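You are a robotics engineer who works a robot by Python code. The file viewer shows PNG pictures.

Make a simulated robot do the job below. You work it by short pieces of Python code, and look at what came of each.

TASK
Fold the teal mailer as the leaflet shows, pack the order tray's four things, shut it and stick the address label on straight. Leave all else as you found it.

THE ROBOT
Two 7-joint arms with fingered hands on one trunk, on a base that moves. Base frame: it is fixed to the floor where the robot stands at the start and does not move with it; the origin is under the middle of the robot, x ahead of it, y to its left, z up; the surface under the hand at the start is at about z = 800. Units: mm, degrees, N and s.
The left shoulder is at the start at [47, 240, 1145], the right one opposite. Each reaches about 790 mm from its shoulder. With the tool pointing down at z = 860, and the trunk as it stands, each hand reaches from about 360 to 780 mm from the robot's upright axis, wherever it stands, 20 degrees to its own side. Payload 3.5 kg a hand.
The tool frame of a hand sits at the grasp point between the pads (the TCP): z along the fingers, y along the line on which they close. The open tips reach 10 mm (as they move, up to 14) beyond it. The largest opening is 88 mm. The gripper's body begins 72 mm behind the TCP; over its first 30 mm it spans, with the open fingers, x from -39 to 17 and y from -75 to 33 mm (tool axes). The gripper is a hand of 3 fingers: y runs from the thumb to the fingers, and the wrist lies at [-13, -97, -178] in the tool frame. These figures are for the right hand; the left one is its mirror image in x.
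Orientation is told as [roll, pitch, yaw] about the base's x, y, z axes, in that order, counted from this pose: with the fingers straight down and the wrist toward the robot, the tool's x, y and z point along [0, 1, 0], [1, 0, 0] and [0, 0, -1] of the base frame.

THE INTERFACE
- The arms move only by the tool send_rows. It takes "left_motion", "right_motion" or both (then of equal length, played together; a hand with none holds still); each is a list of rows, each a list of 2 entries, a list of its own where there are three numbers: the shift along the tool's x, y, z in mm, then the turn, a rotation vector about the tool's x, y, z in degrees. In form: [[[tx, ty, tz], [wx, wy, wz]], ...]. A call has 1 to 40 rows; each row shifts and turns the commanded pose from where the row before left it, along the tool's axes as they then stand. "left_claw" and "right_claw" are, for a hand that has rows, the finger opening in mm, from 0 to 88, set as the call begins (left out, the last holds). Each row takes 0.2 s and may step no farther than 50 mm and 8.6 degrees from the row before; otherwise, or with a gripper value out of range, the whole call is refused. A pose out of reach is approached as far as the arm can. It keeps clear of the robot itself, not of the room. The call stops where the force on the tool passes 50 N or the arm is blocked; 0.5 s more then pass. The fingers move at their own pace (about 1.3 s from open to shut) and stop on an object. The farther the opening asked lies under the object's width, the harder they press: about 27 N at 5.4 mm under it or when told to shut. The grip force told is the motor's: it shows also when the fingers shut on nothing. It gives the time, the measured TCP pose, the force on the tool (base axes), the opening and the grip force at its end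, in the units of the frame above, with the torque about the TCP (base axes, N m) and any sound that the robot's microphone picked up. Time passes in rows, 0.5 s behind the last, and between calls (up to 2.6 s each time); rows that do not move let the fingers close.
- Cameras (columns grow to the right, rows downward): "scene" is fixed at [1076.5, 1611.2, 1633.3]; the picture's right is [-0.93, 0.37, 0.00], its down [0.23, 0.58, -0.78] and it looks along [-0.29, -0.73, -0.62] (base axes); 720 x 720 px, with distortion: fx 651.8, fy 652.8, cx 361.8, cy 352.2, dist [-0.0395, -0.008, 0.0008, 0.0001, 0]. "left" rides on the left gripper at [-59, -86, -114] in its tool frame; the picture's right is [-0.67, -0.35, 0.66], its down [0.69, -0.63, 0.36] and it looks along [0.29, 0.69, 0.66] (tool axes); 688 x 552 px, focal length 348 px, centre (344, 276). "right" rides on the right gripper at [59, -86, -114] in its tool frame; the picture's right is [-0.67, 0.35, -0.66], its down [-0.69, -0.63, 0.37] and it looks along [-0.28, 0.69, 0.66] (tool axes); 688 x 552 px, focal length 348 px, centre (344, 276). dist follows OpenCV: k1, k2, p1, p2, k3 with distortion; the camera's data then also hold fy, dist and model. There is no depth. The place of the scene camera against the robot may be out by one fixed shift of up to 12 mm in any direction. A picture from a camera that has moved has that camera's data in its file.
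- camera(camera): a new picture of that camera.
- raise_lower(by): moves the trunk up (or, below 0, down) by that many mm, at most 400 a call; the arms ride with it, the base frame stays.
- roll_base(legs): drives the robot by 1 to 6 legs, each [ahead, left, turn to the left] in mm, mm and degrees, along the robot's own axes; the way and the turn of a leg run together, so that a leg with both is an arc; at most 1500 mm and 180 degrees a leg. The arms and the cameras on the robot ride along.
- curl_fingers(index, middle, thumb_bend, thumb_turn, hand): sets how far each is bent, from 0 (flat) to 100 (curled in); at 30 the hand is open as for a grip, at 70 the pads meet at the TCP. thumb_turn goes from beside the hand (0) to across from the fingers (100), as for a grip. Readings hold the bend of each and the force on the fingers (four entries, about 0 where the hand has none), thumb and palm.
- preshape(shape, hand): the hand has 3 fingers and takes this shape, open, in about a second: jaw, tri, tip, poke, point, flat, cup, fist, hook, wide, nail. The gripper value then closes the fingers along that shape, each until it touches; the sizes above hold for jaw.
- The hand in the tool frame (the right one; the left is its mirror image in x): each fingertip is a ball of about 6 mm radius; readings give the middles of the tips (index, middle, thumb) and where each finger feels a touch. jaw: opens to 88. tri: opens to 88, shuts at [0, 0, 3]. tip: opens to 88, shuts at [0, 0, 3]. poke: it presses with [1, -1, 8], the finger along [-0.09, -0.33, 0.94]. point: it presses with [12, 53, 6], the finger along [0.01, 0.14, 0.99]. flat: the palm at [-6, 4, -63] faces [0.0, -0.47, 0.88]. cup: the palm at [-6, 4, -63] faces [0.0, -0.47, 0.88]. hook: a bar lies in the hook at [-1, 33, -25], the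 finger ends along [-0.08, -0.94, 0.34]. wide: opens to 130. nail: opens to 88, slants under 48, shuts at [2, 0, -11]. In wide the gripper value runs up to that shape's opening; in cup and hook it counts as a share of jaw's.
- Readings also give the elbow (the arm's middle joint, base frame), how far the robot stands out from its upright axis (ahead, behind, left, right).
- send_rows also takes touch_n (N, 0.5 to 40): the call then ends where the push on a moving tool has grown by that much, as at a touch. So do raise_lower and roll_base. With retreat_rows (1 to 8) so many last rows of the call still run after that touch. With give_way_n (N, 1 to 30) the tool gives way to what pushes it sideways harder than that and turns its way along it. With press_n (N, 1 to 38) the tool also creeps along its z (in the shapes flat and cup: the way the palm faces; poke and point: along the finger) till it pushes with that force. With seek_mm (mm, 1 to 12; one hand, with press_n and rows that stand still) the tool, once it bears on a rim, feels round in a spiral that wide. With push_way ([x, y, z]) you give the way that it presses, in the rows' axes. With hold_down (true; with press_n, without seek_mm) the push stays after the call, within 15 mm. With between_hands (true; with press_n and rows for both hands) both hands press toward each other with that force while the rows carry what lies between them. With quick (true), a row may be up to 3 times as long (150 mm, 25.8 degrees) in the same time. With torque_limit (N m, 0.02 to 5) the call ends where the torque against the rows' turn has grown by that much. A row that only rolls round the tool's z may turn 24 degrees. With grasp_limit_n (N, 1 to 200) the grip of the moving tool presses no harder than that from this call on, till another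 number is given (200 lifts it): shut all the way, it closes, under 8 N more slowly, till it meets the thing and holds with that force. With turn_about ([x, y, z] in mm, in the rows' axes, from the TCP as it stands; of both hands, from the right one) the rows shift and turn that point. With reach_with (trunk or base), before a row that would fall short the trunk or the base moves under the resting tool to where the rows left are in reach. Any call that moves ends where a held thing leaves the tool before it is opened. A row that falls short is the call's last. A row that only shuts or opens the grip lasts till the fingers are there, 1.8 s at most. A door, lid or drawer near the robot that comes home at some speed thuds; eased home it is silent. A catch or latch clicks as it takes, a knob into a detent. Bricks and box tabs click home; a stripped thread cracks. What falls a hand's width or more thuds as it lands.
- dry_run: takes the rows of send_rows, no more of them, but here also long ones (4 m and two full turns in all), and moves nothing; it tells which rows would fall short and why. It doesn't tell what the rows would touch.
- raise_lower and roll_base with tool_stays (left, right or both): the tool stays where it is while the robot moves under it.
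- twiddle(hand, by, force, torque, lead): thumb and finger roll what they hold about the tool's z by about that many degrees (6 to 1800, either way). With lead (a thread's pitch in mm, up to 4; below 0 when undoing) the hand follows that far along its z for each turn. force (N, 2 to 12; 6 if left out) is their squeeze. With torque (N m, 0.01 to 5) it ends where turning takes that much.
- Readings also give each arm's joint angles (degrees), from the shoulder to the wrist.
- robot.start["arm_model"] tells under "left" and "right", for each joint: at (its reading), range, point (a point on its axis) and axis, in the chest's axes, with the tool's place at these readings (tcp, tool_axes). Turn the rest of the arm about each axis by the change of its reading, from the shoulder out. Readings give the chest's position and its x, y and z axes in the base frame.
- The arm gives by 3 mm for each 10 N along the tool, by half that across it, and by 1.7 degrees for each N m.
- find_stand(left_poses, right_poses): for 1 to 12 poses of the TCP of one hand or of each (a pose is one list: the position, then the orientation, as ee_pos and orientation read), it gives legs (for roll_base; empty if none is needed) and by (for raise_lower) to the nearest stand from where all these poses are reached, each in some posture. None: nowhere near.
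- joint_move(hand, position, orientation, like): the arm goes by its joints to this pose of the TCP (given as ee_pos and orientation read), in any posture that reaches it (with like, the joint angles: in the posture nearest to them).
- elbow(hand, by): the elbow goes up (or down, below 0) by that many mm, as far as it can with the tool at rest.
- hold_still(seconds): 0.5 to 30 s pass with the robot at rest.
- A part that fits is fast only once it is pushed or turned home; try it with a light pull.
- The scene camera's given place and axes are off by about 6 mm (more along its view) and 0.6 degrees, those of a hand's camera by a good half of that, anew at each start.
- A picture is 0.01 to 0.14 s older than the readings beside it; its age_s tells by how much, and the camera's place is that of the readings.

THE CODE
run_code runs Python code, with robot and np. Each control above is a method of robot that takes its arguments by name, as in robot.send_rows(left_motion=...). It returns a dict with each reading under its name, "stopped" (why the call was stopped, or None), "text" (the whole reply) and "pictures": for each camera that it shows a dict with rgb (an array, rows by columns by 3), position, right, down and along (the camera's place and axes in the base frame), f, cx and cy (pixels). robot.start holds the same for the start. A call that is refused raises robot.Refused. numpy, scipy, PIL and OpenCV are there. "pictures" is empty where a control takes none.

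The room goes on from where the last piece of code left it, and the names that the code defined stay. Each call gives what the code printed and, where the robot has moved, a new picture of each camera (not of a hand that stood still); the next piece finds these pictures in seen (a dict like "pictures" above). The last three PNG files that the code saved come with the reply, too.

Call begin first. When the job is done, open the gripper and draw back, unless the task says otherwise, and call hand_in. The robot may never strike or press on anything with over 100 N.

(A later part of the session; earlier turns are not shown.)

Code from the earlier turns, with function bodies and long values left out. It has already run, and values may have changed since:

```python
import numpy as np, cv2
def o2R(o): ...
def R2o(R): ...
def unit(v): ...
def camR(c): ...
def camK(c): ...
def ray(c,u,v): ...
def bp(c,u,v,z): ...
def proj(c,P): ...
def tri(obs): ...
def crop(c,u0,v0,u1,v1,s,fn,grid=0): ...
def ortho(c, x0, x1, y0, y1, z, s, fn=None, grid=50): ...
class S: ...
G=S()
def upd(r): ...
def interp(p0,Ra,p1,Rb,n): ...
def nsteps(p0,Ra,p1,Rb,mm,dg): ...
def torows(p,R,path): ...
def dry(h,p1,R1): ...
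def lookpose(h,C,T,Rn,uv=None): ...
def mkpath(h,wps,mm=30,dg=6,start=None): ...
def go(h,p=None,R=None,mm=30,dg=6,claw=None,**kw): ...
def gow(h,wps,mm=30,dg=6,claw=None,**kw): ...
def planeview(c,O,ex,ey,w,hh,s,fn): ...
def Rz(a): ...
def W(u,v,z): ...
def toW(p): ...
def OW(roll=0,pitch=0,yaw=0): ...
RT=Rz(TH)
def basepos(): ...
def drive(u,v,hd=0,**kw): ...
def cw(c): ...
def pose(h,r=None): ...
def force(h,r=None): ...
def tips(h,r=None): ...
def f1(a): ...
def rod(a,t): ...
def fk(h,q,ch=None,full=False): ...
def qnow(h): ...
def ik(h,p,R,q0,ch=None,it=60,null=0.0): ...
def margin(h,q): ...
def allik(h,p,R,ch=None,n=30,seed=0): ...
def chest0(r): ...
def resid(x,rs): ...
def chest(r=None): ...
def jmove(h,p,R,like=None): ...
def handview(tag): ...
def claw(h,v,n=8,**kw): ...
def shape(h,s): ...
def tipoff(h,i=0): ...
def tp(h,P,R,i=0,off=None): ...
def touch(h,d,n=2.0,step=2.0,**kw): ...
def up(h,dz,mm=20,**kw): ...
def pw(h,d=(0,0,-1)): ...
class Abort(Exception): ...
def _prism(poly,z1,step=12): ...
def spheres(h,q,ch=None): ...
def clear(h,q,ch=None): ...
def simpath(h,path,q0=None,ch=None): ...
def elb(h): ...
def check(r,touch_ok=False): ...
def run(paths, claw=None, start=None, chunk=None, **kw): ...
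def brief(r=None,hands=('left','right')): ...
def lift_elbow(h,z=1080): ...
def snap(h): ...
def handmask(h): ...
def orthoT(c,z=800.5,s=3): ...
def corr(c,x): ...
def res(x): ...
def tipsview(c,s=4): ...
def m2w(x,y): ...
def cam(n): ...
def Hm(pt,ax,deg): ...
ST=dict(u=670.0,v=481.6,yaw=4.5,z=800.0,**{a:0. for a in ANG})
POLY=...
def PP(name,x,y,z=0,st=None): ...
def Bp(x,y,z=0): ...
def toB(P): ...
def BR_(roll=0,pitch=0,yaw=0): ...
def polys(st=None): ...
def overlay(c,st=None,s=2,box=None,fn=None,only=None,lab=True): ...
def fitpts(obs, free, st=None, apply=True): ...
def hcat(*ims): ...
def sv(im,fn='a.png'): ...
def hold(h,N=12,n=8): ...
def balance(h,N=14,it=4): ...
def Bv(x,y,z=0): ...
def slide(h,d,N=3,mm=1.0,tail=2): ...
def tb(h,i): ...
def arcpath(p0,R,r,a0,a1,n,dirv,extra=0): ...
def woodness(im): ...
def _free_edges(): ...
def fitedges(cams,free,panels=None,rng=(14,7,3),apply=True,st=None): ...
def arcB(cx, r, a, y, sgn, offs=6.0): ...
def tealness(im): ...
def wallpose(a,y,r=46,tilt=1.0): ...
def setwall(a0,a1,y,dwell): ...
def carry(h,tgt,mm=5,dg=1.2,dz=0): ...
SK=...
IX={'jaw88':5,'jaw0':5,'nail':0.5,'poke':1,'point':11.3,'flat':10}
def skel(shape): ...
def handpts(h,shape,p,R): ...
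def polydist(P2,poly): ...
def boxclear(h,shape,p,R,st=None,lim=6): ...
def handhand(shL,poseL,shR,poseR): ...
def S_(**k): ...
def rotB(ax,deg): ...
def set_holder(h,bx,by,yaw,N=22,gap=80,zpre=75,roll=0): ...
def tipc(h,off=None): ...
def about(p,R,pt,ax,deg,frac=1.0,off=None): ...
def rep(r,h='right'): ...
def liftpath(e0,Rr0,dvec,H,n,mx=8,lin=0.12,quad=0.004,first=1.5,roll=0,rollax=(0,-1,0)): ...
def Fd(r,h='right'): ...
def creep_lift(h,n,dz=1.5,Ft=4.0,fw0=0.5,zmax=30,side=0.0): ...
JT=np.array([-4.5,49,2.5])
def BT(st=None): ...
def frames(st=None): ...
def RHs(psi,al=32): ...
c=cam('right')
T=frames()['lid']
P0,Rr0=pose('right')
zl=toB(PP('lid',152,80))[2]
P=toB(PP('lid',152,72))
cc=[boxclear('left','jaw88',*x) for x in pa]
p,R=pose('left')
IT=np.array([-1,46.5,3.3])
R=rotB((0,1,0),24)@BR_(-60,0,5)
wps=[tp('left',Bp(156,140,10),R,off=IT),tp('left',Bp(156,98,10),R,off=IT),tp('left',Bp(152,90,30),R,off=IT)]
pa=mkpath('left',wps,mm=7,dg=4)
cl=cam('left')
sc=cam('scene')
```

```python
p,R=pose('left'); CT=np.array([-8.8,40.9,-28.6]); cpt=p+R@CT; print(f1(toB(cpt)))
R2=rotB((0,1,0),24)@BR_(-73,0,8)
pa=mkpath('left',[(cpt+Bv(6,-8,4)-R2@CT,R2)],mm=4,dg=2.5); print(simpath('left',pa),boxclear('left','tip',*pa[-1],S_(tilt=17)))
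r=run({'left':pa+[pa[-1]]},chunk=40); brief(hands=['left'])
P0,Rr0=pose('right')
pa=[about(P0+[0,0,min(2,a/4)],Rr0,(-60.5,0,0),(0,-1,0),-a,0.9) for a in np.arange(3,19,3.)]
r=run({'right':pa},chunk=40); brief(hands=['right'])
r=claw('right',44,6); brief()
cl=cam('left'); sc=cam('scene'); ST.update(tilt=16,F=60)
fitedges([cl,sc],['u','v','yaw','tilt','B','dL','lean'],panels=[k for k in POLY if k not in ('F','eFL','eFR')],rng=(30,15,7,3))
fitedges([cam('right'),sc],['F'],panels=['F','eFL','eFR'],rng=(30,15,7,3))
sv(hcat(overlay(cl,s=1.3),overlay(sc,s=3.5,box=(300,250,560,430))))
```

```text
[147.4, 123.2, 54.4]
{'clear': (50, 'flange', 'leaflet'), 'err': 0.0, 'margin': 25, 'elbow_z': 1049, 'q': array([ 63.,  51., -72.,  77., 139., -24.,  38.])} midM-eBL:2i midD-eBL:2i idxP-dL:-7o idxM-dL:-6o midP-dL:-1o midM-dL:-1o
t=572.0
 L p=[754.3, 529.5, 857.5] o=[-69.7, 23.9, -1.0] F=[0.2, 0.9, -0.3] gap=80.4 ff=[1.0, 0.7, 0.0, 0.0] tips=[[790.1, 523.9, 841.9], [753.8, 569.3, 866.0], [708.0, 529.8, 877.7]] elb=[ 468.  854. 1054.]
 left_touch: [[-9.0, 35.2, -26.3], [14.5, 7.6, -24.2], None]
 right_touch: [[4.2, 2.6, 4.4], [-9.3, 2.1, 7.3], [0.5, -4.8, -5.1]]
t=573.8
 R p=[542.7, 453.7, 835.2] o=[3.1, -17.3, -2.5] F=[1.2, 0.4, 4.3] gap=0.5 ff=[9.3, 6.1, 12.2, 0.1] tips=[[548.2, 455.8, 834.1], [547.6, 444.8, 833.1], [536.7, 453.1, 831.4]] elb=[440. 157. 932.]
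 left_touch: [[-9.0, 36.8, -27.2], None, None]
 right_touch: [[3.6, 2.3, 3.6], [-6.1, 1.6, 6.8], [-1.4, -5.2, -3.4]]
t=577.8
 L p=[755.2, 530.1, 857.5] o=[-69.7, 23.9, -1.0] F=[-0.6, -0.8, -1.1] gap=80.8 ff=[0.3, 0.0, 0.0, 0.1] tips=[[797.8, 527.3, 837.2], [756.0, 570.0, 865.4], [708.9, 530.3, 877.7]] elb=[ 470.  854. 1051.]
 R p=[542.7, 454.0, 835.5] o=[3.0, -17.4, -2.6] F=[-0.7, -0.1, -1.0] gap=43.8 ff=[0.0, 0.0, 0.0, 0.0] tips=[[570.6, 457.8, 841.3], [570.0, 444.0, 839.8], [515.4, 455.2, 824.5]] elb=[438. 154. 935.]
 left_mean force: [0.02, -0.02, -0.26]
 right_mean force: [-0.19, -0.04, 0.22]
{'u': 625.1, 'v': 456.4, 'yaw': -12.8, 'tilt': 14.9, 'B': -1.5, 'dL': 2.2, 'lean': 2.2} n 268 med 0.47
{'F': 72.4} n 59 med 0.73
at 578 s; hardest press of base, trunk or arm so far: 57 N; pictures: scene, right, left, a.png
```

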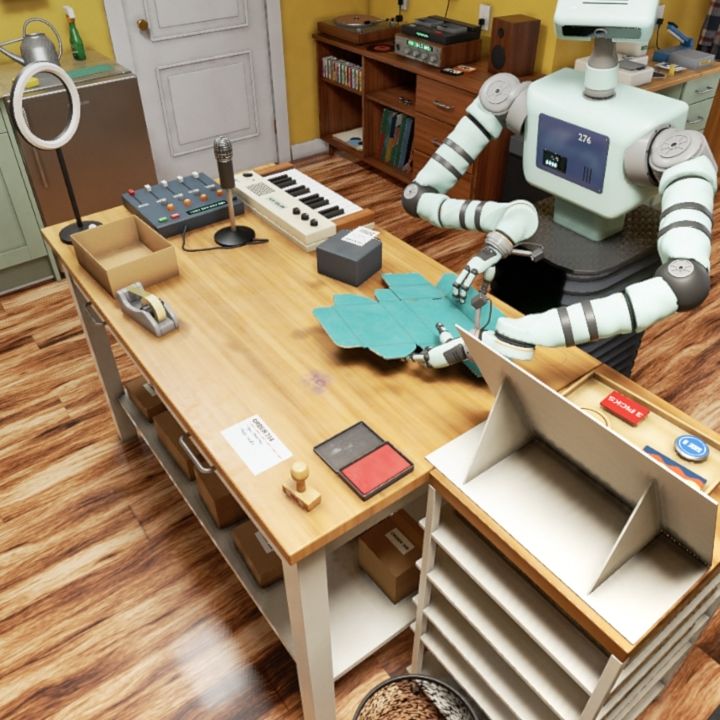

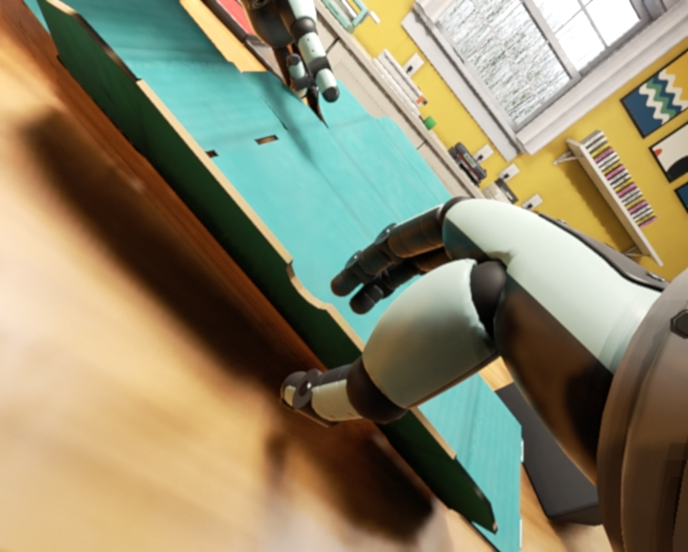

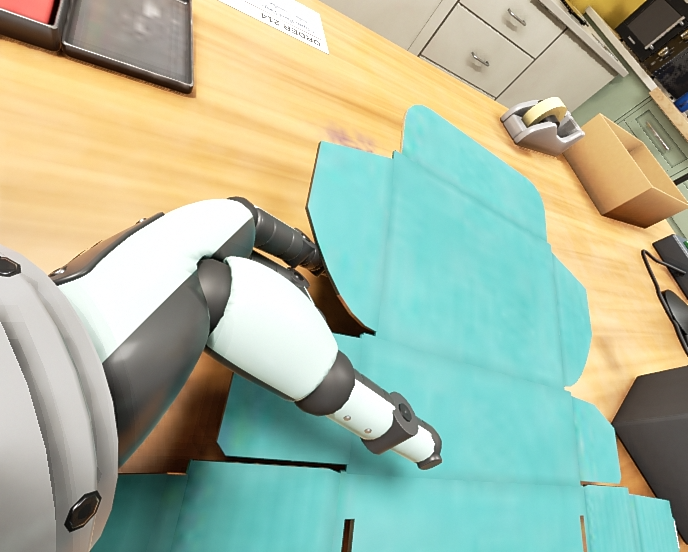

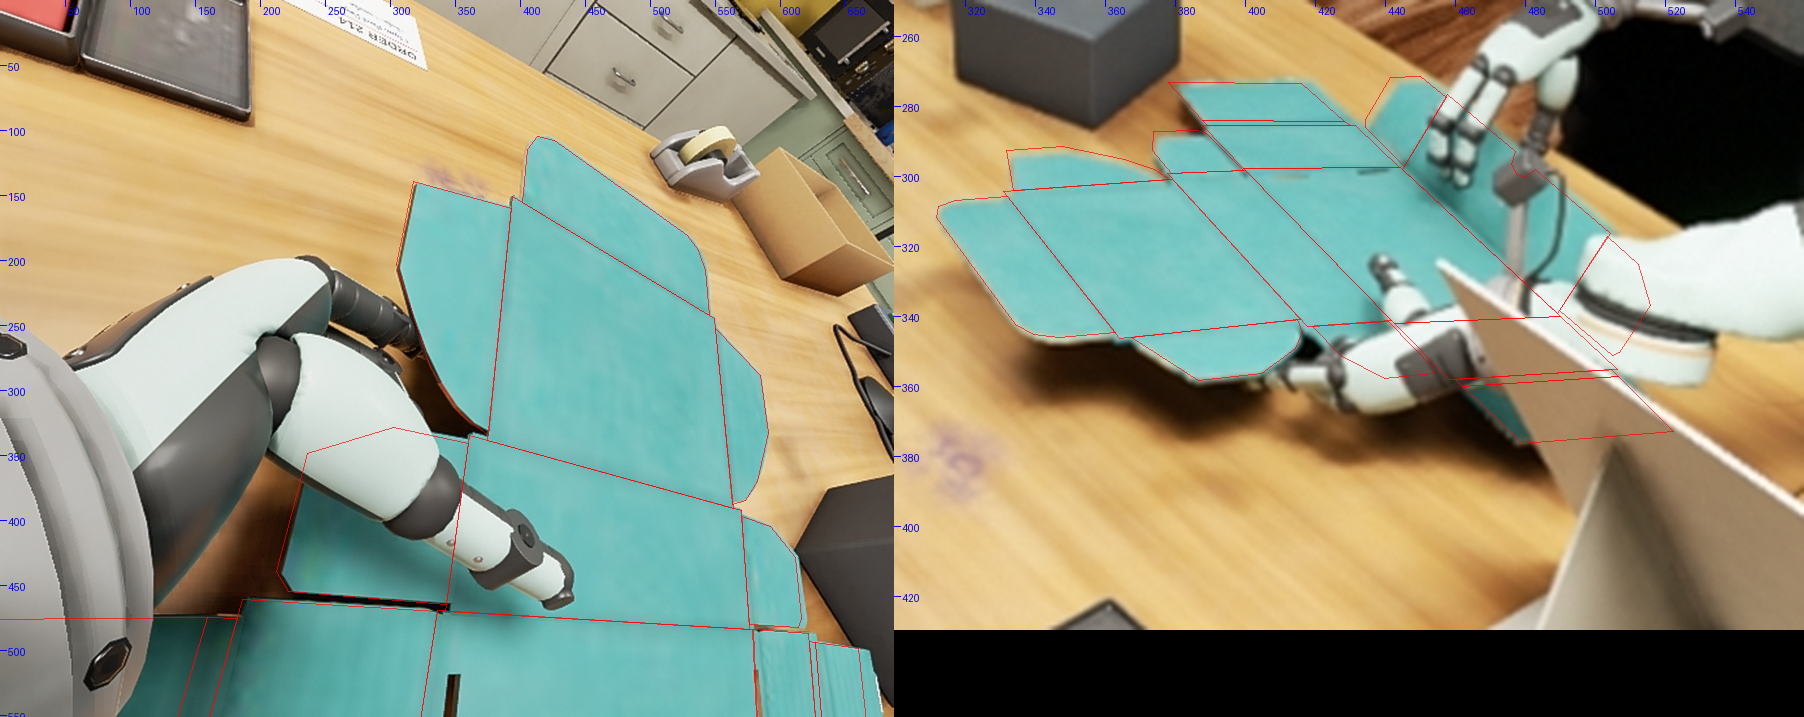

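```python
p,R=pose('right')
gow('right',[(p+[-5,0,25],R),(p+[20,0,85],o2R([0,0,10]))],mm=15); print(lift_elbow('right',1130))
claw('right',62,3,grasp_limit_n=200)
Rh=BR_(0,-1.3,58); ph=Bp(8,-14,11)
for st in (S_(tilt=0,lean=0,B=30,F=75),S_(tilt=0,lean=0,B=90,lid=18,F=75)): print(boxclear('right','jaw62',ph,Rh,st,10))
print(boxclear('right','jaw62',ph+[0,0,45],Rh),handhand('tip',pose('left'),'jaw62',(ph+[0,0,45],Rh)))
wps=[(ph+[0,0,100],Rh),(ph+[0,0,45],Rh)]; print(simpath('right',mkpath('right',wps+[(ph,Rh)])))
gow('right',wps,mm=20)
go('right',ph+[0,0,6],Rh,mm=3); brief()
r=touch('right',[0,0,-12],n=5,step=1.5); hold('right',18,6); balance('right',18); brief()
cl=cam('left'); sc=cam('scene'); ST.update(tilt=0,lean=0,B=22,lid=5,dL=15)
fitedges([cl,sc],['u','v','yaw','B','lid','dL'],panels=[k for k in POLY if k not in ('F','eFL','eFR')],rng=(30,15,7,3))
sv(hcat(overlay(cl,s=1.3),overlay(sc,s=3.5,box=(300,250,560,430))))
```

```text
[ 533.  149. 1130.]
thD-base:2i midD-base:2i idxD-base:3i thD-table:4
thD-base:2i midD-base:2i idxD-base:3i wrist-tuck:8i thD-table:4
 thD/midP:68
{'clear': (74, 'palm', 'table'), 'err': 0.0, 'margin': 19, 'elbow_z': 1039, 'q': array([ 67.,  41., -76., 107.,  56., -61.,  62.])}
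t=588.3
 L p=[754.0, 528.8, 857.1] o=[-69.8, 24.2, -1.0] F=[-1.4, 1.0, -3.0] gap=83.3 ff=[2.1, 0.1, 0.0, 0.0] tips=[[800.1, 526.9, 835.2], [754.8, 568.8, 864.9], [707.9, 529.1, 877.5]] elb=[ 470.  854. 1051.]
 R p=[633.1, 441.9, 819.1] o=[-0.4, -1.7, 45.2] F=[0.9, -1.4, 5.3] gap=60.6 ff=[0.1, 4.1, 0.1, 0.1] tips=[[656.4, 472.1, 817.8], [666.4, 462.0, 816.8], [605.5, 414.3, 816.2]] elb=[ 488.   87. 1046.]
 left_touch: [[-7.0, 39.7, -16.7], None, None]
 right_touch: [None, [-7.6, 38.6, 9.8], None]
0.5369047619047619 [0.0, 7.1, 0.0, 0.0, 11.7, 0.0]
t=593.4
 L p=[754.0, 530.7, 856.3] o=[-69.7, 24.2, -0.9] F=[2.3, 1.7, -2.1] gap=75.0 ff=[2.9, 0.0, 0.1, 0.1] tips=[[789.0, 526.4, 838.9], [754.8, 570.7, 864.2], [707.9, 530.9, 876.7]] elb=[ 465.  854. 1051.]
 R p=[631.7, 443.8, 811.0] o=[-0.1, -0.7, 45.4] F=[1.8, 0.4, 18.8] gap=60.4 ff=[0.0, 7.1, 11.7, 0.0] tips=[[654.8, 474.1, 809.1], [664.0, 464.0, 808.7], [605.2, 417.0, 808.2]] elb=[ 492.   93. 1048.]
 left_mean force: [2.64, 2.54, -1.05]
 left_touch: [[-3.7, 35.9, 5.2], None, None]
 right_mean force: [0.84, -0.7, 17.88]
 right_still pressing with: 18
 right_touch: [None, [-7.7, 37.2, 10.0], [3.3, -43.6, 9.4]]
{'u': 623.3, 'v': 456.4, 'yaw': -13.1, 'B': 20.0, 'lid': 4.5, 'dL': 28.8} n 292 med 0.65
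at 594 s; hardest press of base, trunk or arm so far: 57 N; pictures: scene, right, left, a.png
```

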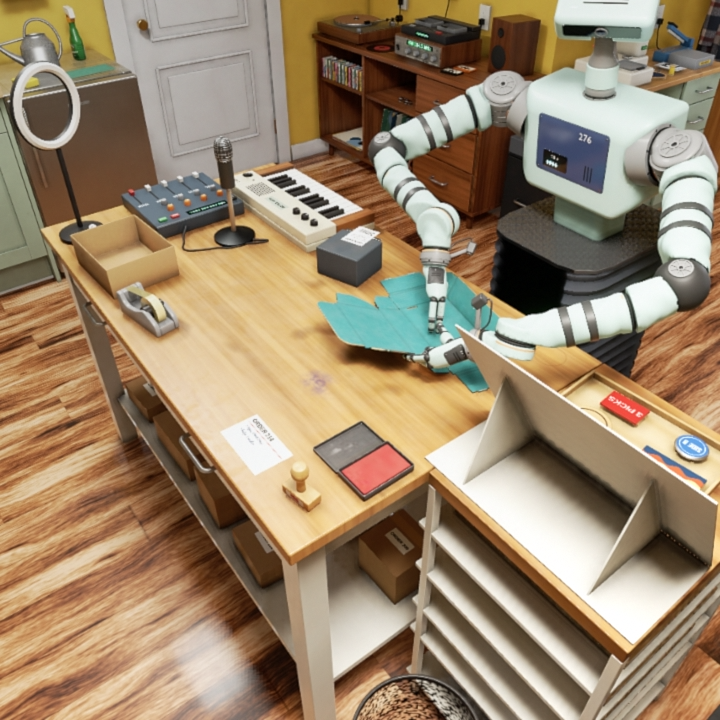

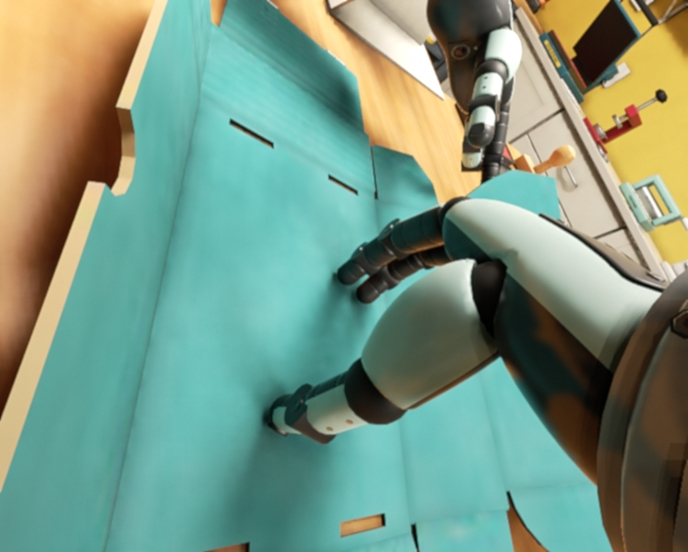

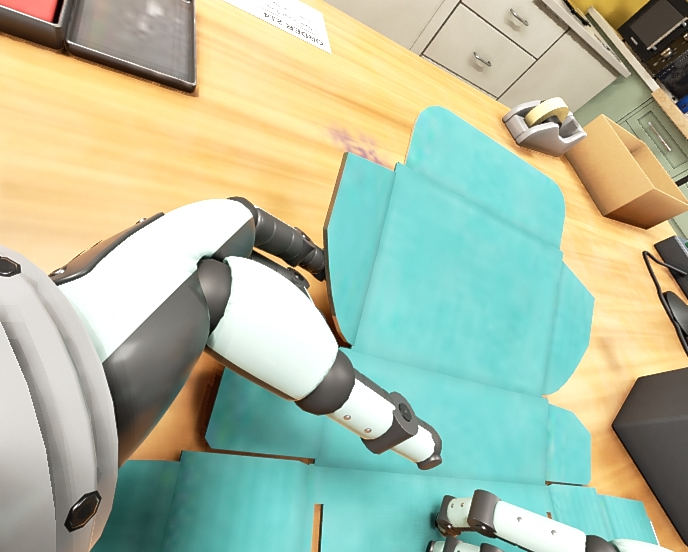

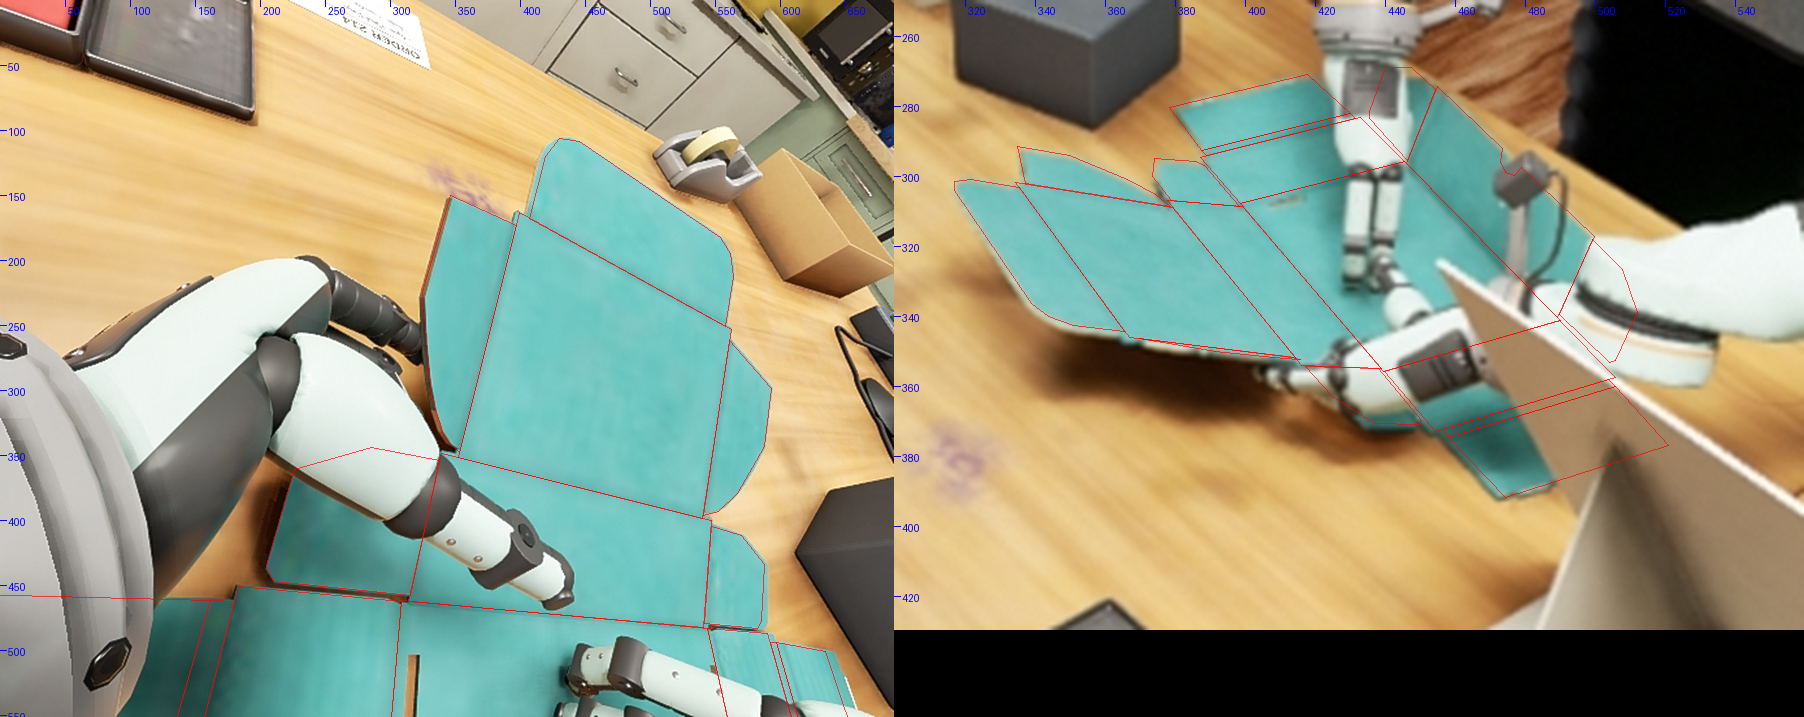

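```python
T=frames()['lid']; print([f1((np.linalg.inv(T)@np.r_[t,1])[:3]) for t in tips('left')], G.last['left_fingertips'])
print(boxclear('left','tip',*pose('left')))
holdR=pose('right')
for yw_ in (0,8,16):
  print('yaw',yw_); q=qnow('left')
  for th,lid,x,psi in ((25,6,158,24),(40,10,156,18),(55,14,152,10),(70,16,150,4),(85,18,148,0)):
    st=S_(B=th,lid=lid,dL=28); R=rotB((0,1,0),psi)@BR_(-70,0,yw_)
    p,_=tp('left',PP('lid',x,72,-5,st),R,off=IT); q,a,b=ik('left',p,R,q)
    print(th,np.round(q),round(a),clear('left',q),boxclear('left','tip',p,R,st,3),'|',handhand('tip',(p,R),'jaw62',holdR),boxclear('right','jaw62',*holdR,st,8)[38:])
```

```text
[[154.2, 105.8, 4.6], [125.2, 141.1, 45.6], [97.0, 91.7, 72.2]] [[0.1, 39.1, 4.0], [7.1, -3.1, -40.0], [0.1, -50.5, 0.6]]
idxM-dL:3o idxD-dL:4o
yaw 0
25 [ 62.  43. -65.  67. 145. -42.  33.] 0 (33, 'wrist', 'leaflet') idxD-lid:-5o idxM-lid:-3i midP-dL:-8i idxP-dL:-8i idxM-dL:-7i idxD-dL:-7i midM-dL:-5i | thD/midP:54 midD-table:3
40 [ 59.  49. -63.  78. 141. -35.  30.] 0 (58, 'wrist', 'leaflet') idxD-lid:-5o idxM-lid:-3i idxP-dL:-8o idxM-dL:-7o midP-dL:-7i idxD-dL:-7o midM-dL:-3i | thD/midP:55 midD-table:3
55 [ 53.  52. -59.  87. 138. -28.  22.] 0 (83, 'wrist', 'leaflet') idxD-lid:-4o idxM-lid:-3i midP-dL:-7i idxM-dL:-6o idxP-dL:-6o idxD-dL:-6o midM-dL:-2i | thD/idxP:50 midD-table:3
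70 [ 46.  54. -55.  94. 136. -24.  15.] 0 (78, 'fore', 'tray') idxD-lid:-4o idxM-lid:-3o midP-dL:-7i idxM-dL:-5o idxD-dL:-5o idxP-dL:-4o midM-dL:-2i | thD/idxP:53 midD-table:3
85 [ 40.  55. -51.  99. 135. -21.  10.] 0 (68, 'fore', 'tray') idxD-lid:-3o idxM-lid:-3o midP-dL:-9i idxM-dL:-4o idxD-dL:-3o midM-dL:-3i idxP-dL:-1o | idxD/midP:57 midD-table:3
yaw 8
25 [ 67.  48. -77.  78. 136. -24.  41.] 0 (63, 'wrist', 'leaflet') idxD-lid:-6o idxM-lid:-2i idxM-dL:-6i idxD-dL:-5i idxP-dL:-4i midP-dL:-2i midM-dL:-0i | thD/midP:44 midD-table:3
40 [ 66.  53. -76.  87. 132. -16.  39.] 0 (87, 'wrist', 'leaflet') idxD-lid:-6o idxM-lid:-3i idxM-dL:-6i idxD-dL:-6i idxP-dL:-5i midP-dL:-1i midM-dL:2i | thD/midP:44 midD-table:3
55 [ 60.  57. -72.  95. 126.  -8.  32.] 0 (87, 'flange', 'table') idxD-lid:-5o idxM-lid:-3i idxM-dL:-7i idxD-dL:-6i idxP-dL:-6i midP-dL:-0i | thD/idxP:37 midD-table:3
70 [ 53.  59. -67. 101. 122.  -3.  26.] 0 (83, 'flange', 'table') idxD-lid:-5o idxM-lid:-4i idxP-dL:-9i idxM-dL:-8i idxD-dL:-7o midP-dL:-3i | thD/idxP:41 midD-table:3
85 [ 46.  60. -62. 106. 118.  -1.  21.] 0 (75, 'fore', 'tray') idxM-lid:-4o idxD-lid:-4o midP-dL:-6i idxM-dL:-6o idxD-dL:-5o idxP-dL:-5o palm-dL:0i midM-dL:2i | thD/idxP:54 midD-table:3
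yaw 16
25 [ 82.  50. -99.  86. 127.  -2.  55.] 0 (79, 'palm', 'table') idxD-lid:-7i idxM-lid:-1i idxM-dL:-4i idxD-dL:-3i idxP-dL:1i | thD/midP:36 midD-table:3
40 [  86.   54. -106.   94.  123.   10.   52.] 0 (92, 'flange', 'table') idxD-lid:-7o idxM-lid:-2i idxM-dL:-4i idxD-dL:-4i idxP-dL:0i | thD/midP:33 midD-table:3
55 [  86.   56. -111.  102.  119.   25.   43.] 0 (89, 'flange', 'table') idxD-lid:-6o idxM-lid:-2i idxM-dL:-5i idxD-dL:-4i idxP-dL:-1i | thD/idxP:25 midD-table:3
70 [  84.   59. -111.  107.  114.   34.   35.] 0 (84, 'flange', 'table') idxD-lid:-6o idxM-lid:-3i idxM-dL:-6i idxD-dL:-5i idxP-dL:-4i | thD/idxP:29 midD-table:3
85 [  81.   61. -111.  112.  110.   41.   29.] 0 (76, 'flange', 'table') idxD-lid:-5o idxM-lid:-5i idxM-dL:-7i idxP-dL:-7i idxD-dL:-7i midP-dL:-0i | thD/palm:42 midD-table:3
at 594 s; hardest press of base, trunk or arm so far: 57 N; pictures: none, as the robot has not moved
```

```python
def lidpose(th,lid,x,y,n,psi,yw_=3,al=20):
    R=rotB((0,1,0),psi)@BR_(-(90-al),0,yw_)
    return tp('left',PP('lid',x,y,n,S_(B=th,lid=lid)),R,off=IT)
wps=[lidpose(25,5,157,90,-4,23,8),lidpose(32,6,156,82,-6,20,5),lidpose(44,9,154,79,-5,14),lidpose(58,12,152,78,-4,8)]
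pa=mkpath('left',wps,mm=4,dg=2); print(len(pa),simpath('left',pa))
r=run({'left':pa+[pa[-1]]*2},chunk=40); brief()
cl=cam('left'); sc=cam('scene'); ST.update(B=52,lid=12,dL=42)
fitedges([cl,sc],['B','lid','dL'],panels=['B','lid','tuck','dL','dR','eBL','eBR'],rng=(30,15,7,3))
sv(hcat(overlay(cl,s=1.3),overlay(sc,s=3.5,box=(300,220,560,420))))
```

```text
20 {'clear': (52, 'wrist', 'leaflet'), 'err': 0.2, 'margin': 25, 'elbow_z': 1027, 'q': array([ 52.,  54., -60.,  91., 135., -21.,  21.])}
t=600.7
 L p=[700.6, 521.1, 887.4] o=[-69.5, 7.9, -9.4] F=[3.7, 5.9, -4.0] gap=76.4 ff=[5.0, 5.4, 0.1, 0.1] tips=[[742.7, 510.8, 880.2], [705.4, 561.1, 894.1], [651.2, 528.8, 894.0]] elb=[ 429.  887. 1031.]
 R p=[630.7, 441.2, 812.2] o=[0.0, -0.4, 45.2] F=[-1.5, -3.6, 18.1] gap=61.4 ff=[0.0, 7.2, 10.5, 0.0] tips=[[654.0, 471.4, 810.1], [663.8, 462.0, 809.2], [604.2, 414.4, 809.6]] elb=[ 492.   93. 1048.]
 left_mean force: [2.35, 6.38, -3.82]
 left_touch: [[-1.3, 40.1, 4.1], [4.9, 23.3, -20.3], None]
 right_mean force: [-0.25, -4.73, 18.91]
 right_still pressing with: 18
 right_touch: [None, [-7.6, 38.1, 9.2], [3.2, -42.7, 9.4]]
{'B': 74.5, 'lid': -7.3, 'dL': 44.8} n 76 med 1.18
at 601 s; hardest press of base, trunk or arm so far: 57 N; pictures: scene, left, a.png
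```

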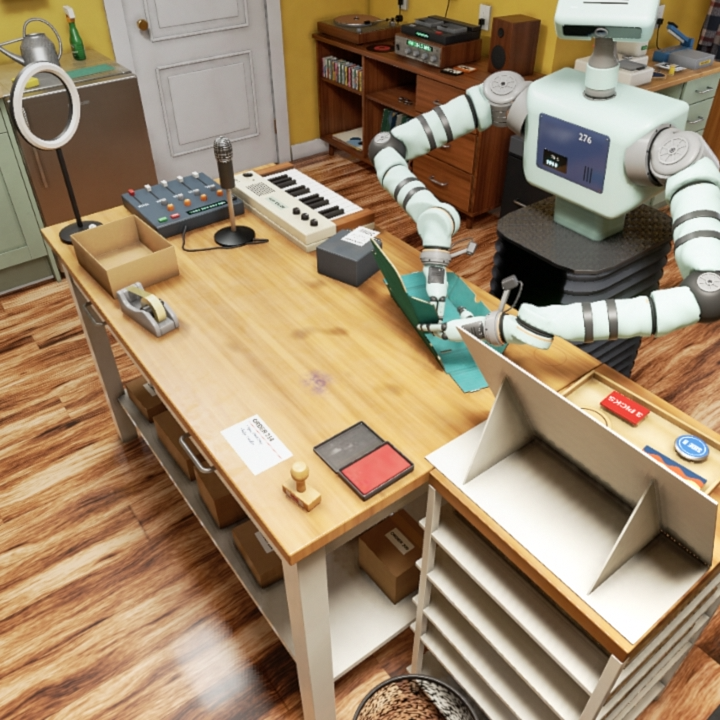

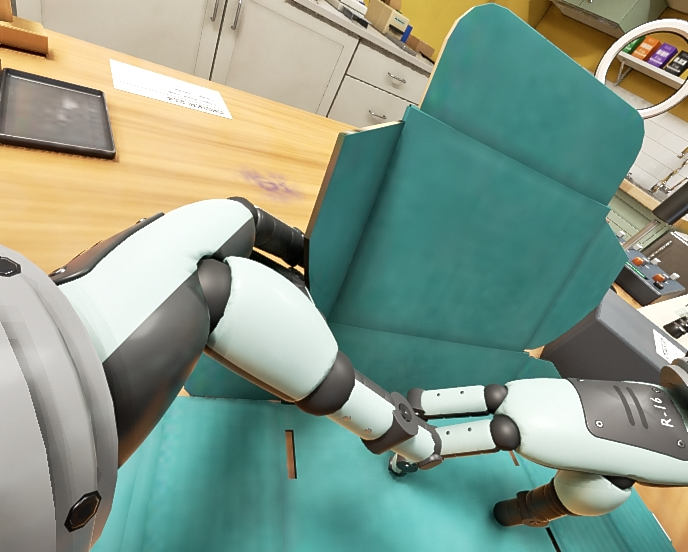

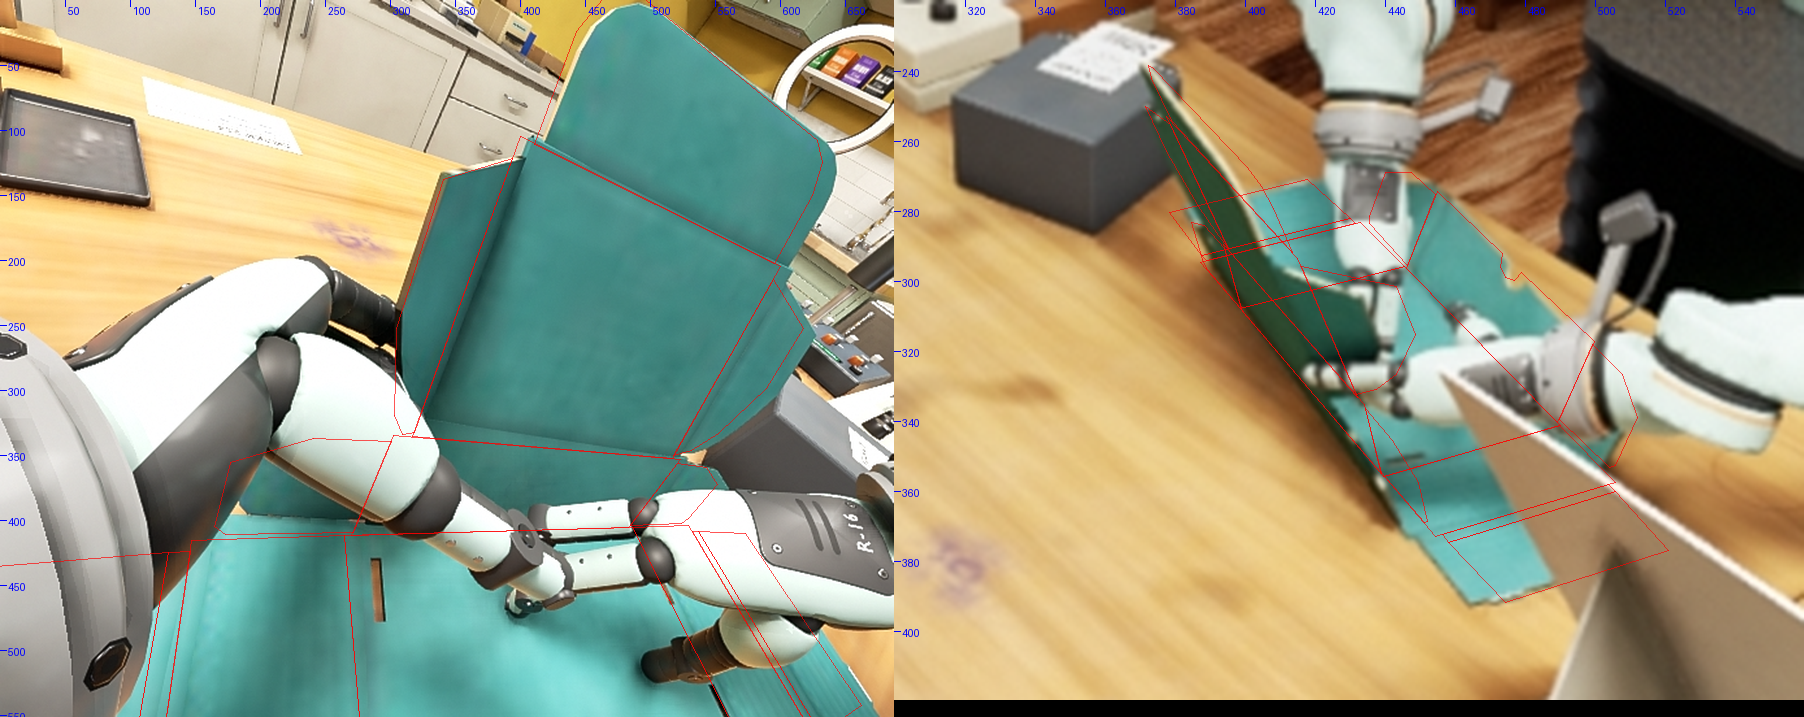

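```python
print(ST); brief()
cl,cr,cs=cam('left'),cam('right'),cam('scene')
sv(hcat(cl['rgb'],cr['rgb']),'a.png')
crop(cs,250,150,600,450,3,'b.png')
```

```text
{'u': 623.3, 'v': 456.4, 'yaw': -13.1, 'z': 800.0, 'F': 72.4, 'B': 74.5, 'eFL': 0.0, 'eFR': 0.0, 'eBL': 0.0, 'eBR': 0.0, 'oL': 0.0, 'sL': 0.0, 'iL': 0.0, 'oR': 0.0, 'sR': 0.0, 'iR': 0.0, 'lid': -7.3, 'dL': 44.8, 'dR': 0.0, 'tuck': 0.0, 'tilt': 0, 'lean': 0}
t=600.7
 L p=[700.6, 521.1, 887.4] o=[-69.5, 7.9, -9.4] F=[3.7, 5.9, -4.0] gap=76.4 ff=[5.0, 5.4, 0.1, 0.1] tips=[[742.7, 510.8, 880.2], [705.4, 561.1, 894.1], [651.2, 528.8, 894.0]] elb=[ 429.  887. 1031.]
 R p=[630.7, 441.2, 812.2] o=[0.0, -0.4, 45.2] F=[-1.5, -3.6, 18.1] gap=61.4 ff=[0.0, 7.2, 10.5, 0.0] tips=[[654.0, 471.4, 810.1], [663.8, 462.0, 809.2], [604.2, 414.4, 809.6]] elb=[ 492.   93. 1048.]
 left_mean force: [2.35, 6.38, -3.82]
 left_touch: [[-1.3, 40.1, 4.1], [4.9, 23.3, -20.3], None]
 right_mean force: [-0.25, -4.73, 18.91]
 right_still pressing with: 18
 right_touch: [None, [-7.6, 38.1, 9.2], [3.2, -42.7, 9.4]]
at 603 s; hardest press of base, trunk or arm so far: 57 N; pictures: a.png, b.png
```

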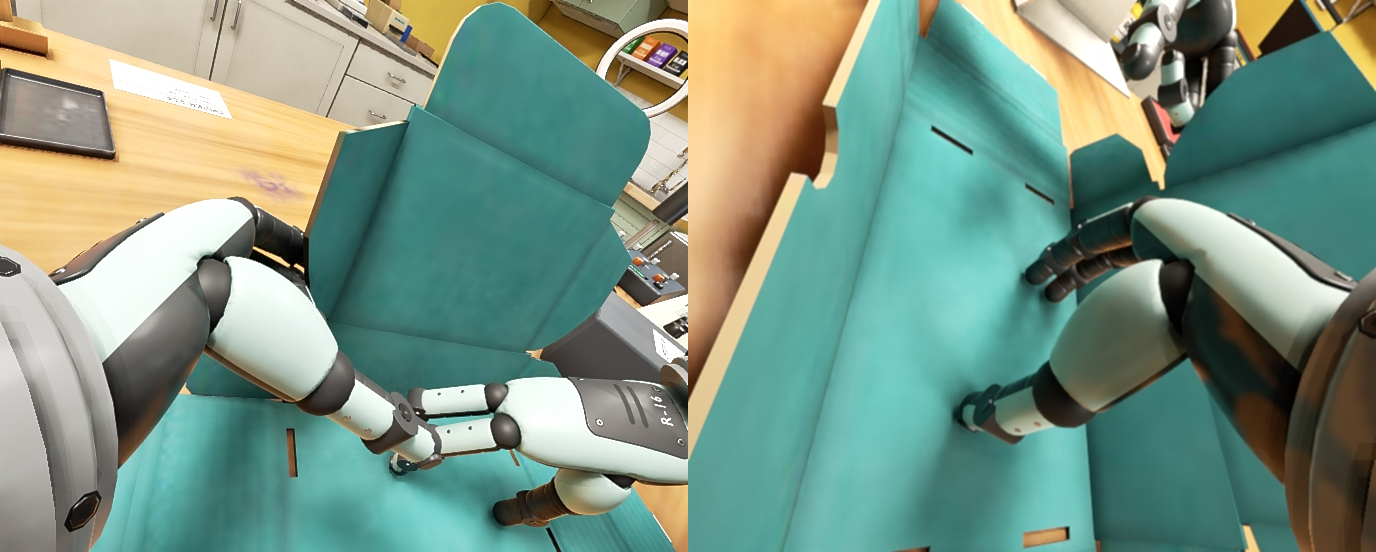

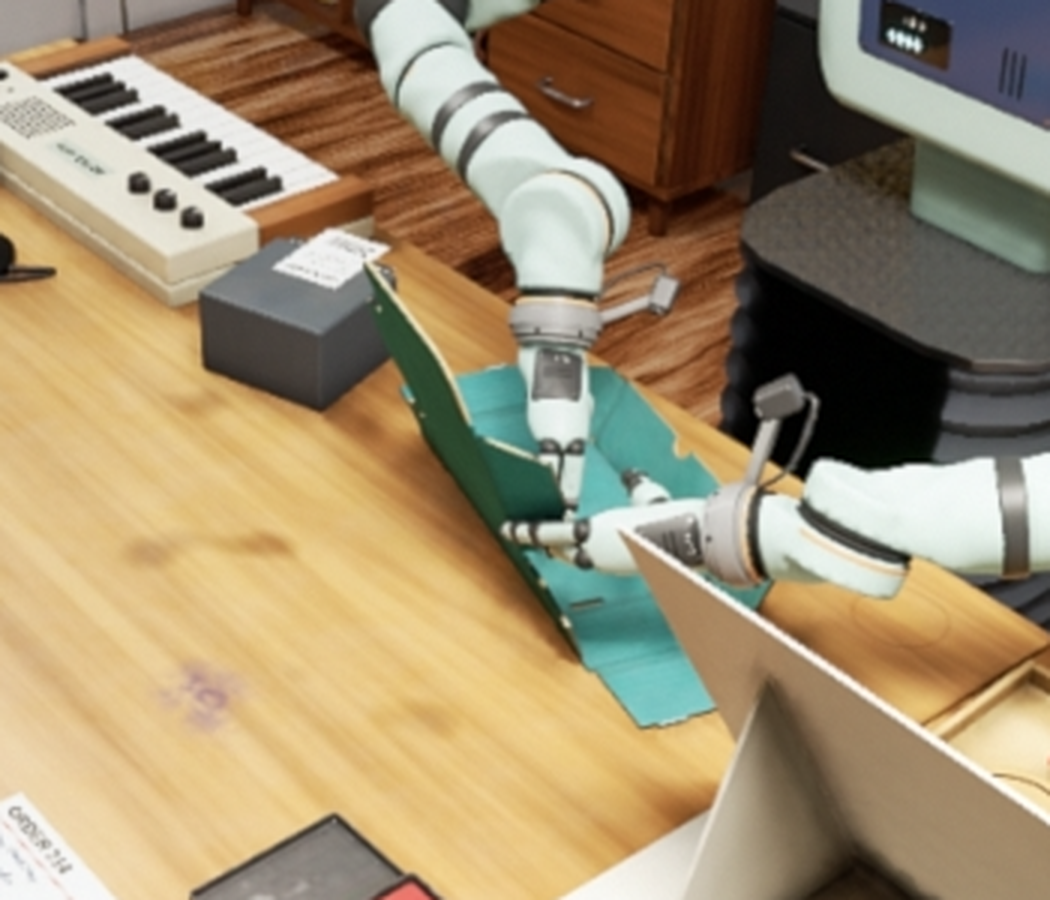

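```python
obs=[(cl,'base',31.4+12.3,87.5,290,429),(cl,'base',31.4-12.3,87.5,293,476),(cl,'lid',232.5,82.7,412,107),(cl,'lid',232.5,-82.7,615,210),(cl,'dL',209.5,132.3,341,132),
     (cr,'base',-31.4-12.3,87.5,932-688,127),(cr,'base',-31.4+12.3,87.5,972-688,152),(cr,'base',31.4-12.3,87.5,1026-688,186),(cr,'base',31.4+12.3,87.5,1054-688,203),
     (cr,'base',31.4-12.3,-87.5,1023-688,539),(cr,'base',31.4+12.3,-87.5,1069-688,533),(cr,'F',-118.4,11.4,826-688,105),(cr,'F',-118.4,-11.4,793-688,174)]
fitpts(obs,['u','v','yaw','B','lid','dL','F'])
sv(hcat(overlay(cl,s=1.4),overlay(cr,s=1.4)),'a.png'); overlay(cs,s=3,box=(300,180,580,420),fn='b.png');
```

```text
{'u': 629.0, 'v': 455.7, 'yaw': -16.7, 'B': 71.8, 'lid': 0.2, 'dL': 42.3, 'F': 65.5} res [ -9.5  -7.6 -10.1  -7.5   0.   -5.6   0.4   0.2  -0.    0.   -4.7   4.2
  -3.7   3.8  -4.7   1.7  -3.9   2.   -9.3  -1.1  -8.9  -1.8  -1.8   4.4
  -0.3   4.9]
at 603 s; hardest press of base, trunk or arm so far: 57 N; pictures: a.png, b.png
```

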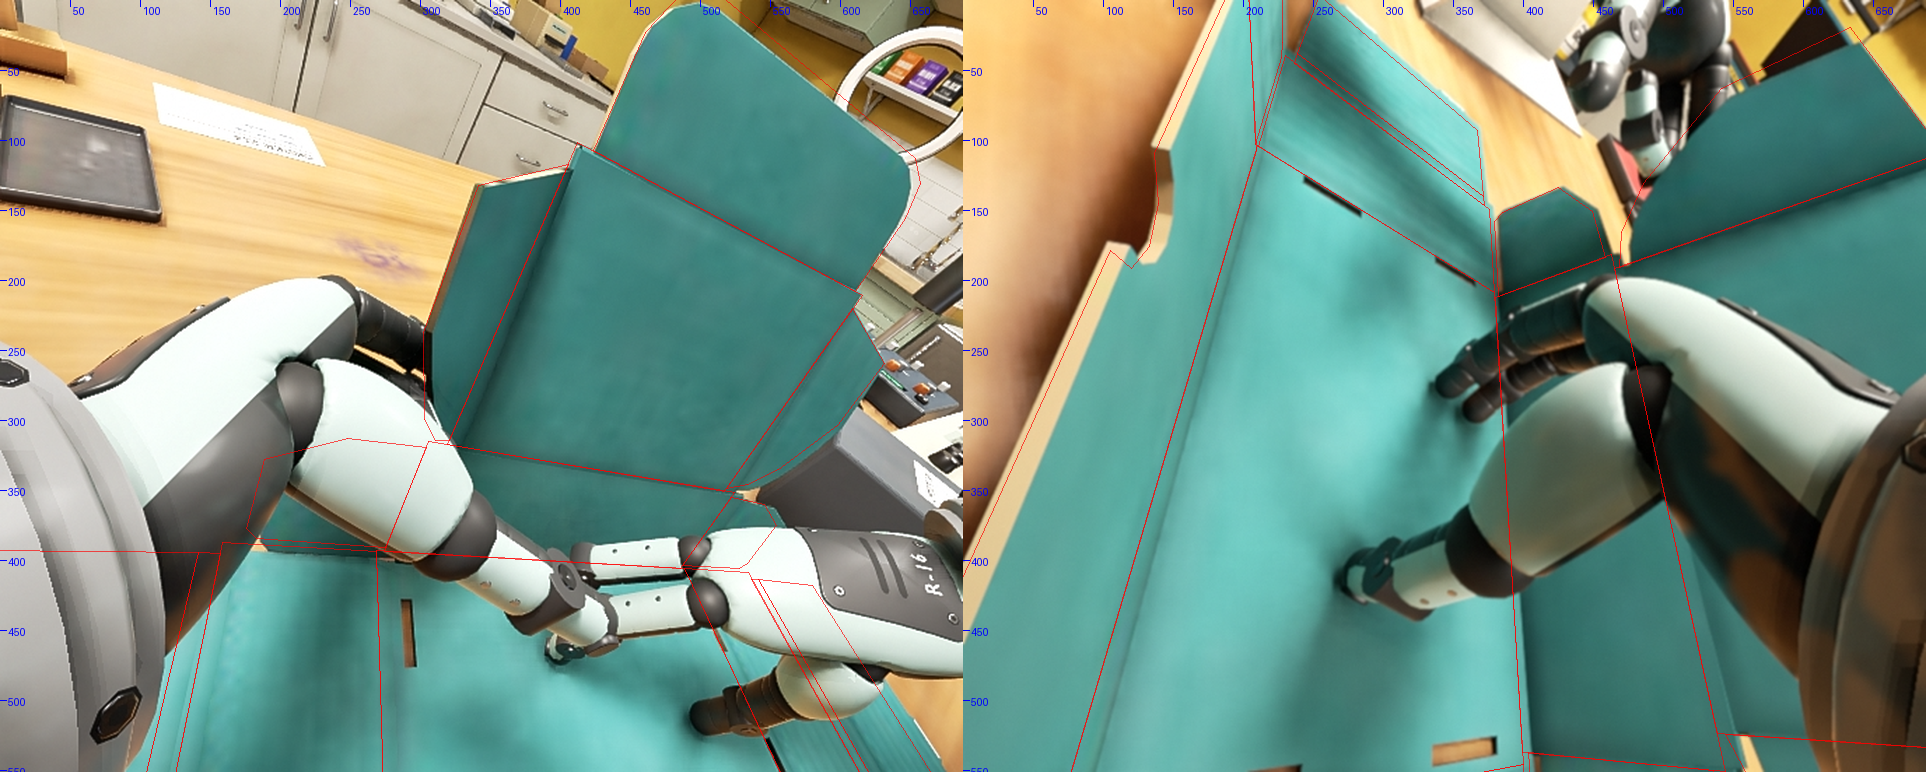

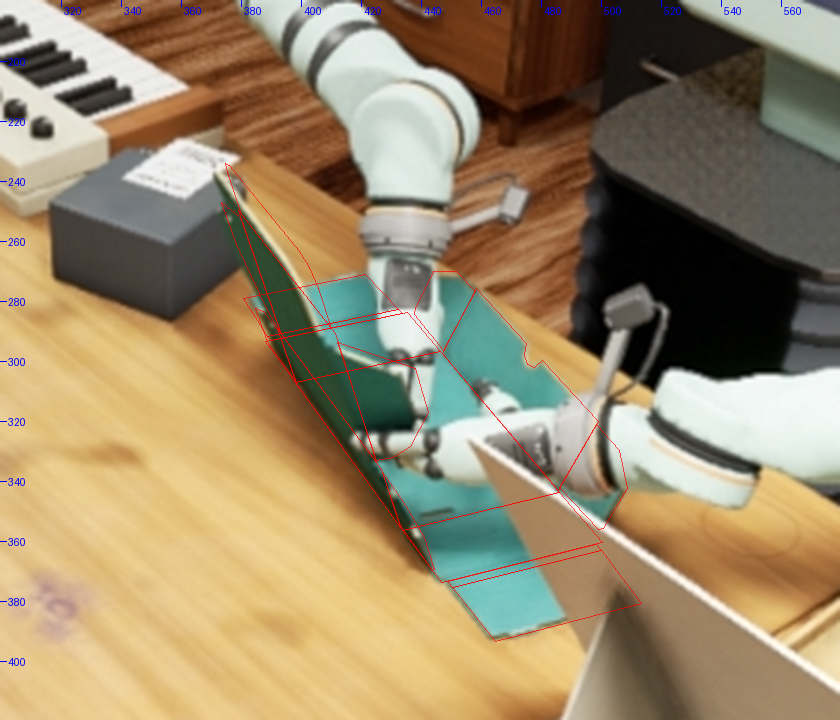

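```python
pL,RL=pose('left'); pR,RR_=pose('right')
print(toB(pL+RL@IT), boxclear('left','nail',pL,RL,lim=8))
for B in (80,90,95,100,105): print(B, boxclear('right','jaw61',pR,RR_,S_(B=B,lid=3),lim=15))
def lp(d,yw,dy=0):
    p,R=about(pL,RL,(60.5,0,0),(0,-1,0),d,0.3,off=IT)
    t=p+R@IT+Bv(0,dy); R2=Rz(yw)@R
    return t-R2@IT,R2
for d,yw,dy in ((0,-10,-1),(10,-18,-3),(22,-22,-5)):
    p,R=lp(d,yw,dy); print(d,f1(R2o(R)),simpath('left',mkpath('left',[(p,R)],10,3)),handhand('nail',(p,R),'jaw61',(pR,RR_)),boxclear('left','nail',p,R,S_(B=72+d),lim=8))
print(G.last['left_fingertips'],G.last['left_finger bends'] if 'left_finger bends' in G.last else [k for k in G.last if k.startswith('left')])
```

```text
[95.91736228 85.67764008 80.79189498] idxD-dL:-5o midP-dL:-0o midM-dL:0o idxM-dL:5o
80 midD-base:3i idxD-base:4i thD-base:4i midD-table:4
90 midD-base:3i idxD-base:4i thD-base:4i midD-table:4
95 midD-base:3i idxD-base:4i thD-base:4i midP-B:15i midD-table:4
100 midD-base:3i idxD-base:4i thD-base:4i midP-B:10i midM-B:11i flange-lid:8i palm-lid:10i midP-lid:11i wrist-lid:11i midM-lid:12i wrist-tuck:5i flange-tuck:12i flange-dR:9i wrist-dR:14i midD-table:4
105 midD-base:3i idxD-base:4i thD-base:4i midP-B:6i midM-B:6i midD-B:14i flange-lid:-5i wrist-lid:1i palm-lid:2i midP-lid:3i midM-lid:7i wrist-tuck:-9i flange-tuck:1i flange-dR:-5i wrist-dR:5i midD-table:4
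0 [-69.5, 7.9, -19.4] {'clear': (66, 'wrist', 'leaflet'), 'err': 0.0, 'margin': 20, 'elbow_z': 1013, 'q': array([ 51.,  50., -53.,  82., 144., -41.,  17.])} thD/idxP:81 idxD-dL:-2o midM-dL:3o midP-dL:6o idxM-dL:8o
10 [-69.9, 4.9, -27.4] {'clear': (54, 'wrist', 'leaflet'), 'err': 0.0, 'margin': 14, 'elbow_z': 1005, 'q': array([ 50.,  48., -49.,  77., 150., -54.,  11.])} idxD/midP:85 idxD-dL:-0o midM-dL:5o midD-dL:7o
22 [-70.3, 1.4, -31.5] {'clear': (54, 'wrist', 'leaflet'), 'err': 0.0, 'margin': 11, 'elbow_z': 997, 'q': array([ 47.,  48., -46.,  77., 153., -60.,   7.])} idxD/midP:80 idxD-dL:1o midM-dL:5o midD-dL:5o
[[0.0, 43.8, 3.5], [8.1, -2.7, -39.9], [0.1, -50.5, 0.6]] ['left_ee_pos', 'left_orientation', 'left_force', 'left_mean force', 'left_torque', 'left_finger_gap', 'left_gripper_force', 'left_shape', 'left_bend', 'left_finger forces', 'left_fingertips', 'left_touch', 'left_joint angles', 'left_elbow', "left joints allow a turn about the tool's z of"]
at 603 s; hardest press of base, trunk or arm so far: 57 N; pictures: none, as the robot has not moved
```

```python
for d,yw,dy in ((0,-10,-1),(8,-15,-3),(15,-17,-4),(22,-18,-5)):
    p,R=lp(d,yw,dy); pa=mkpath('left',[(p,R)],3,2); r=run({'left':pa+[pa[-1]]*2},chunk=40)
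    print(d,f1(Rz(-ST['yaw'])@RT.T@r['left_mean force']),r['left_finger forces'],r['left_touch'],f1(toB(tips('left')[0])),r['right_finger forces'],elb('left'))
cl,cr,cs=cam('left'),cam('right'),cam('scene')
ST.update(B=94)
sv(hcat(overlay(cl,s=1.2),overlay(cr,s=1.2)),'a.png'); overlay(cs,s=3,box=(300,180,580,420),fn='b.png');
```

```text
0 [1.6, 4.9, -1.8] [3.9, 4.0, 0.0, 0.0, 0.0, 0.0] [[-1.1, 36.7, 5.0], [4.7, 18.1, -21.8], None] [90.8, 82.9, 79.9] [0.1, 6.7, 0.0, 0.2, 11.8, 0.1] [ 436.  865. 1014.]
8 [2.5, 3.7, -1.5] [3.1, 2.8, 0.0, 0.0, 0.0, 0.0] [[-0.6, 35.6, 5.7], [3.8, 14.3, -21.5], None] [76.9, 84.5, 84.7] [0.1, 7.8, 0.1, 0.0, 10.9, 0.0] [ 428.  864. 1003.]
15 [2.6, 6.0, -4.6] [3.9, 5.2, 0.1, 0.0, 0.0, 0.0] [[-1.2, 37.2, 6.4], [3.6, 12.0, -21.5], None] [67.2, 83.3, 86.9] [0.0, 8.1, 0.0, 0.0, 10.7, 0.0] [421. 864. 989.]
22 [2.6, 6.7, -3.4] [4.4, 3.9, 0.0, 0.0, 0.0, 0.0] [[-1.0, 37.5, 6.1], [3.1, 10.2, -21.8], None] [58.7, 82.2, 86.6] [0.0, 5.8, 0.0, 0.0, 10.8, 0.1] [412. 866. 982.]
at 613 s; hardest press of base, trunk or arm so far: 57 N; pictures: scene, left, a.png, b.png
```

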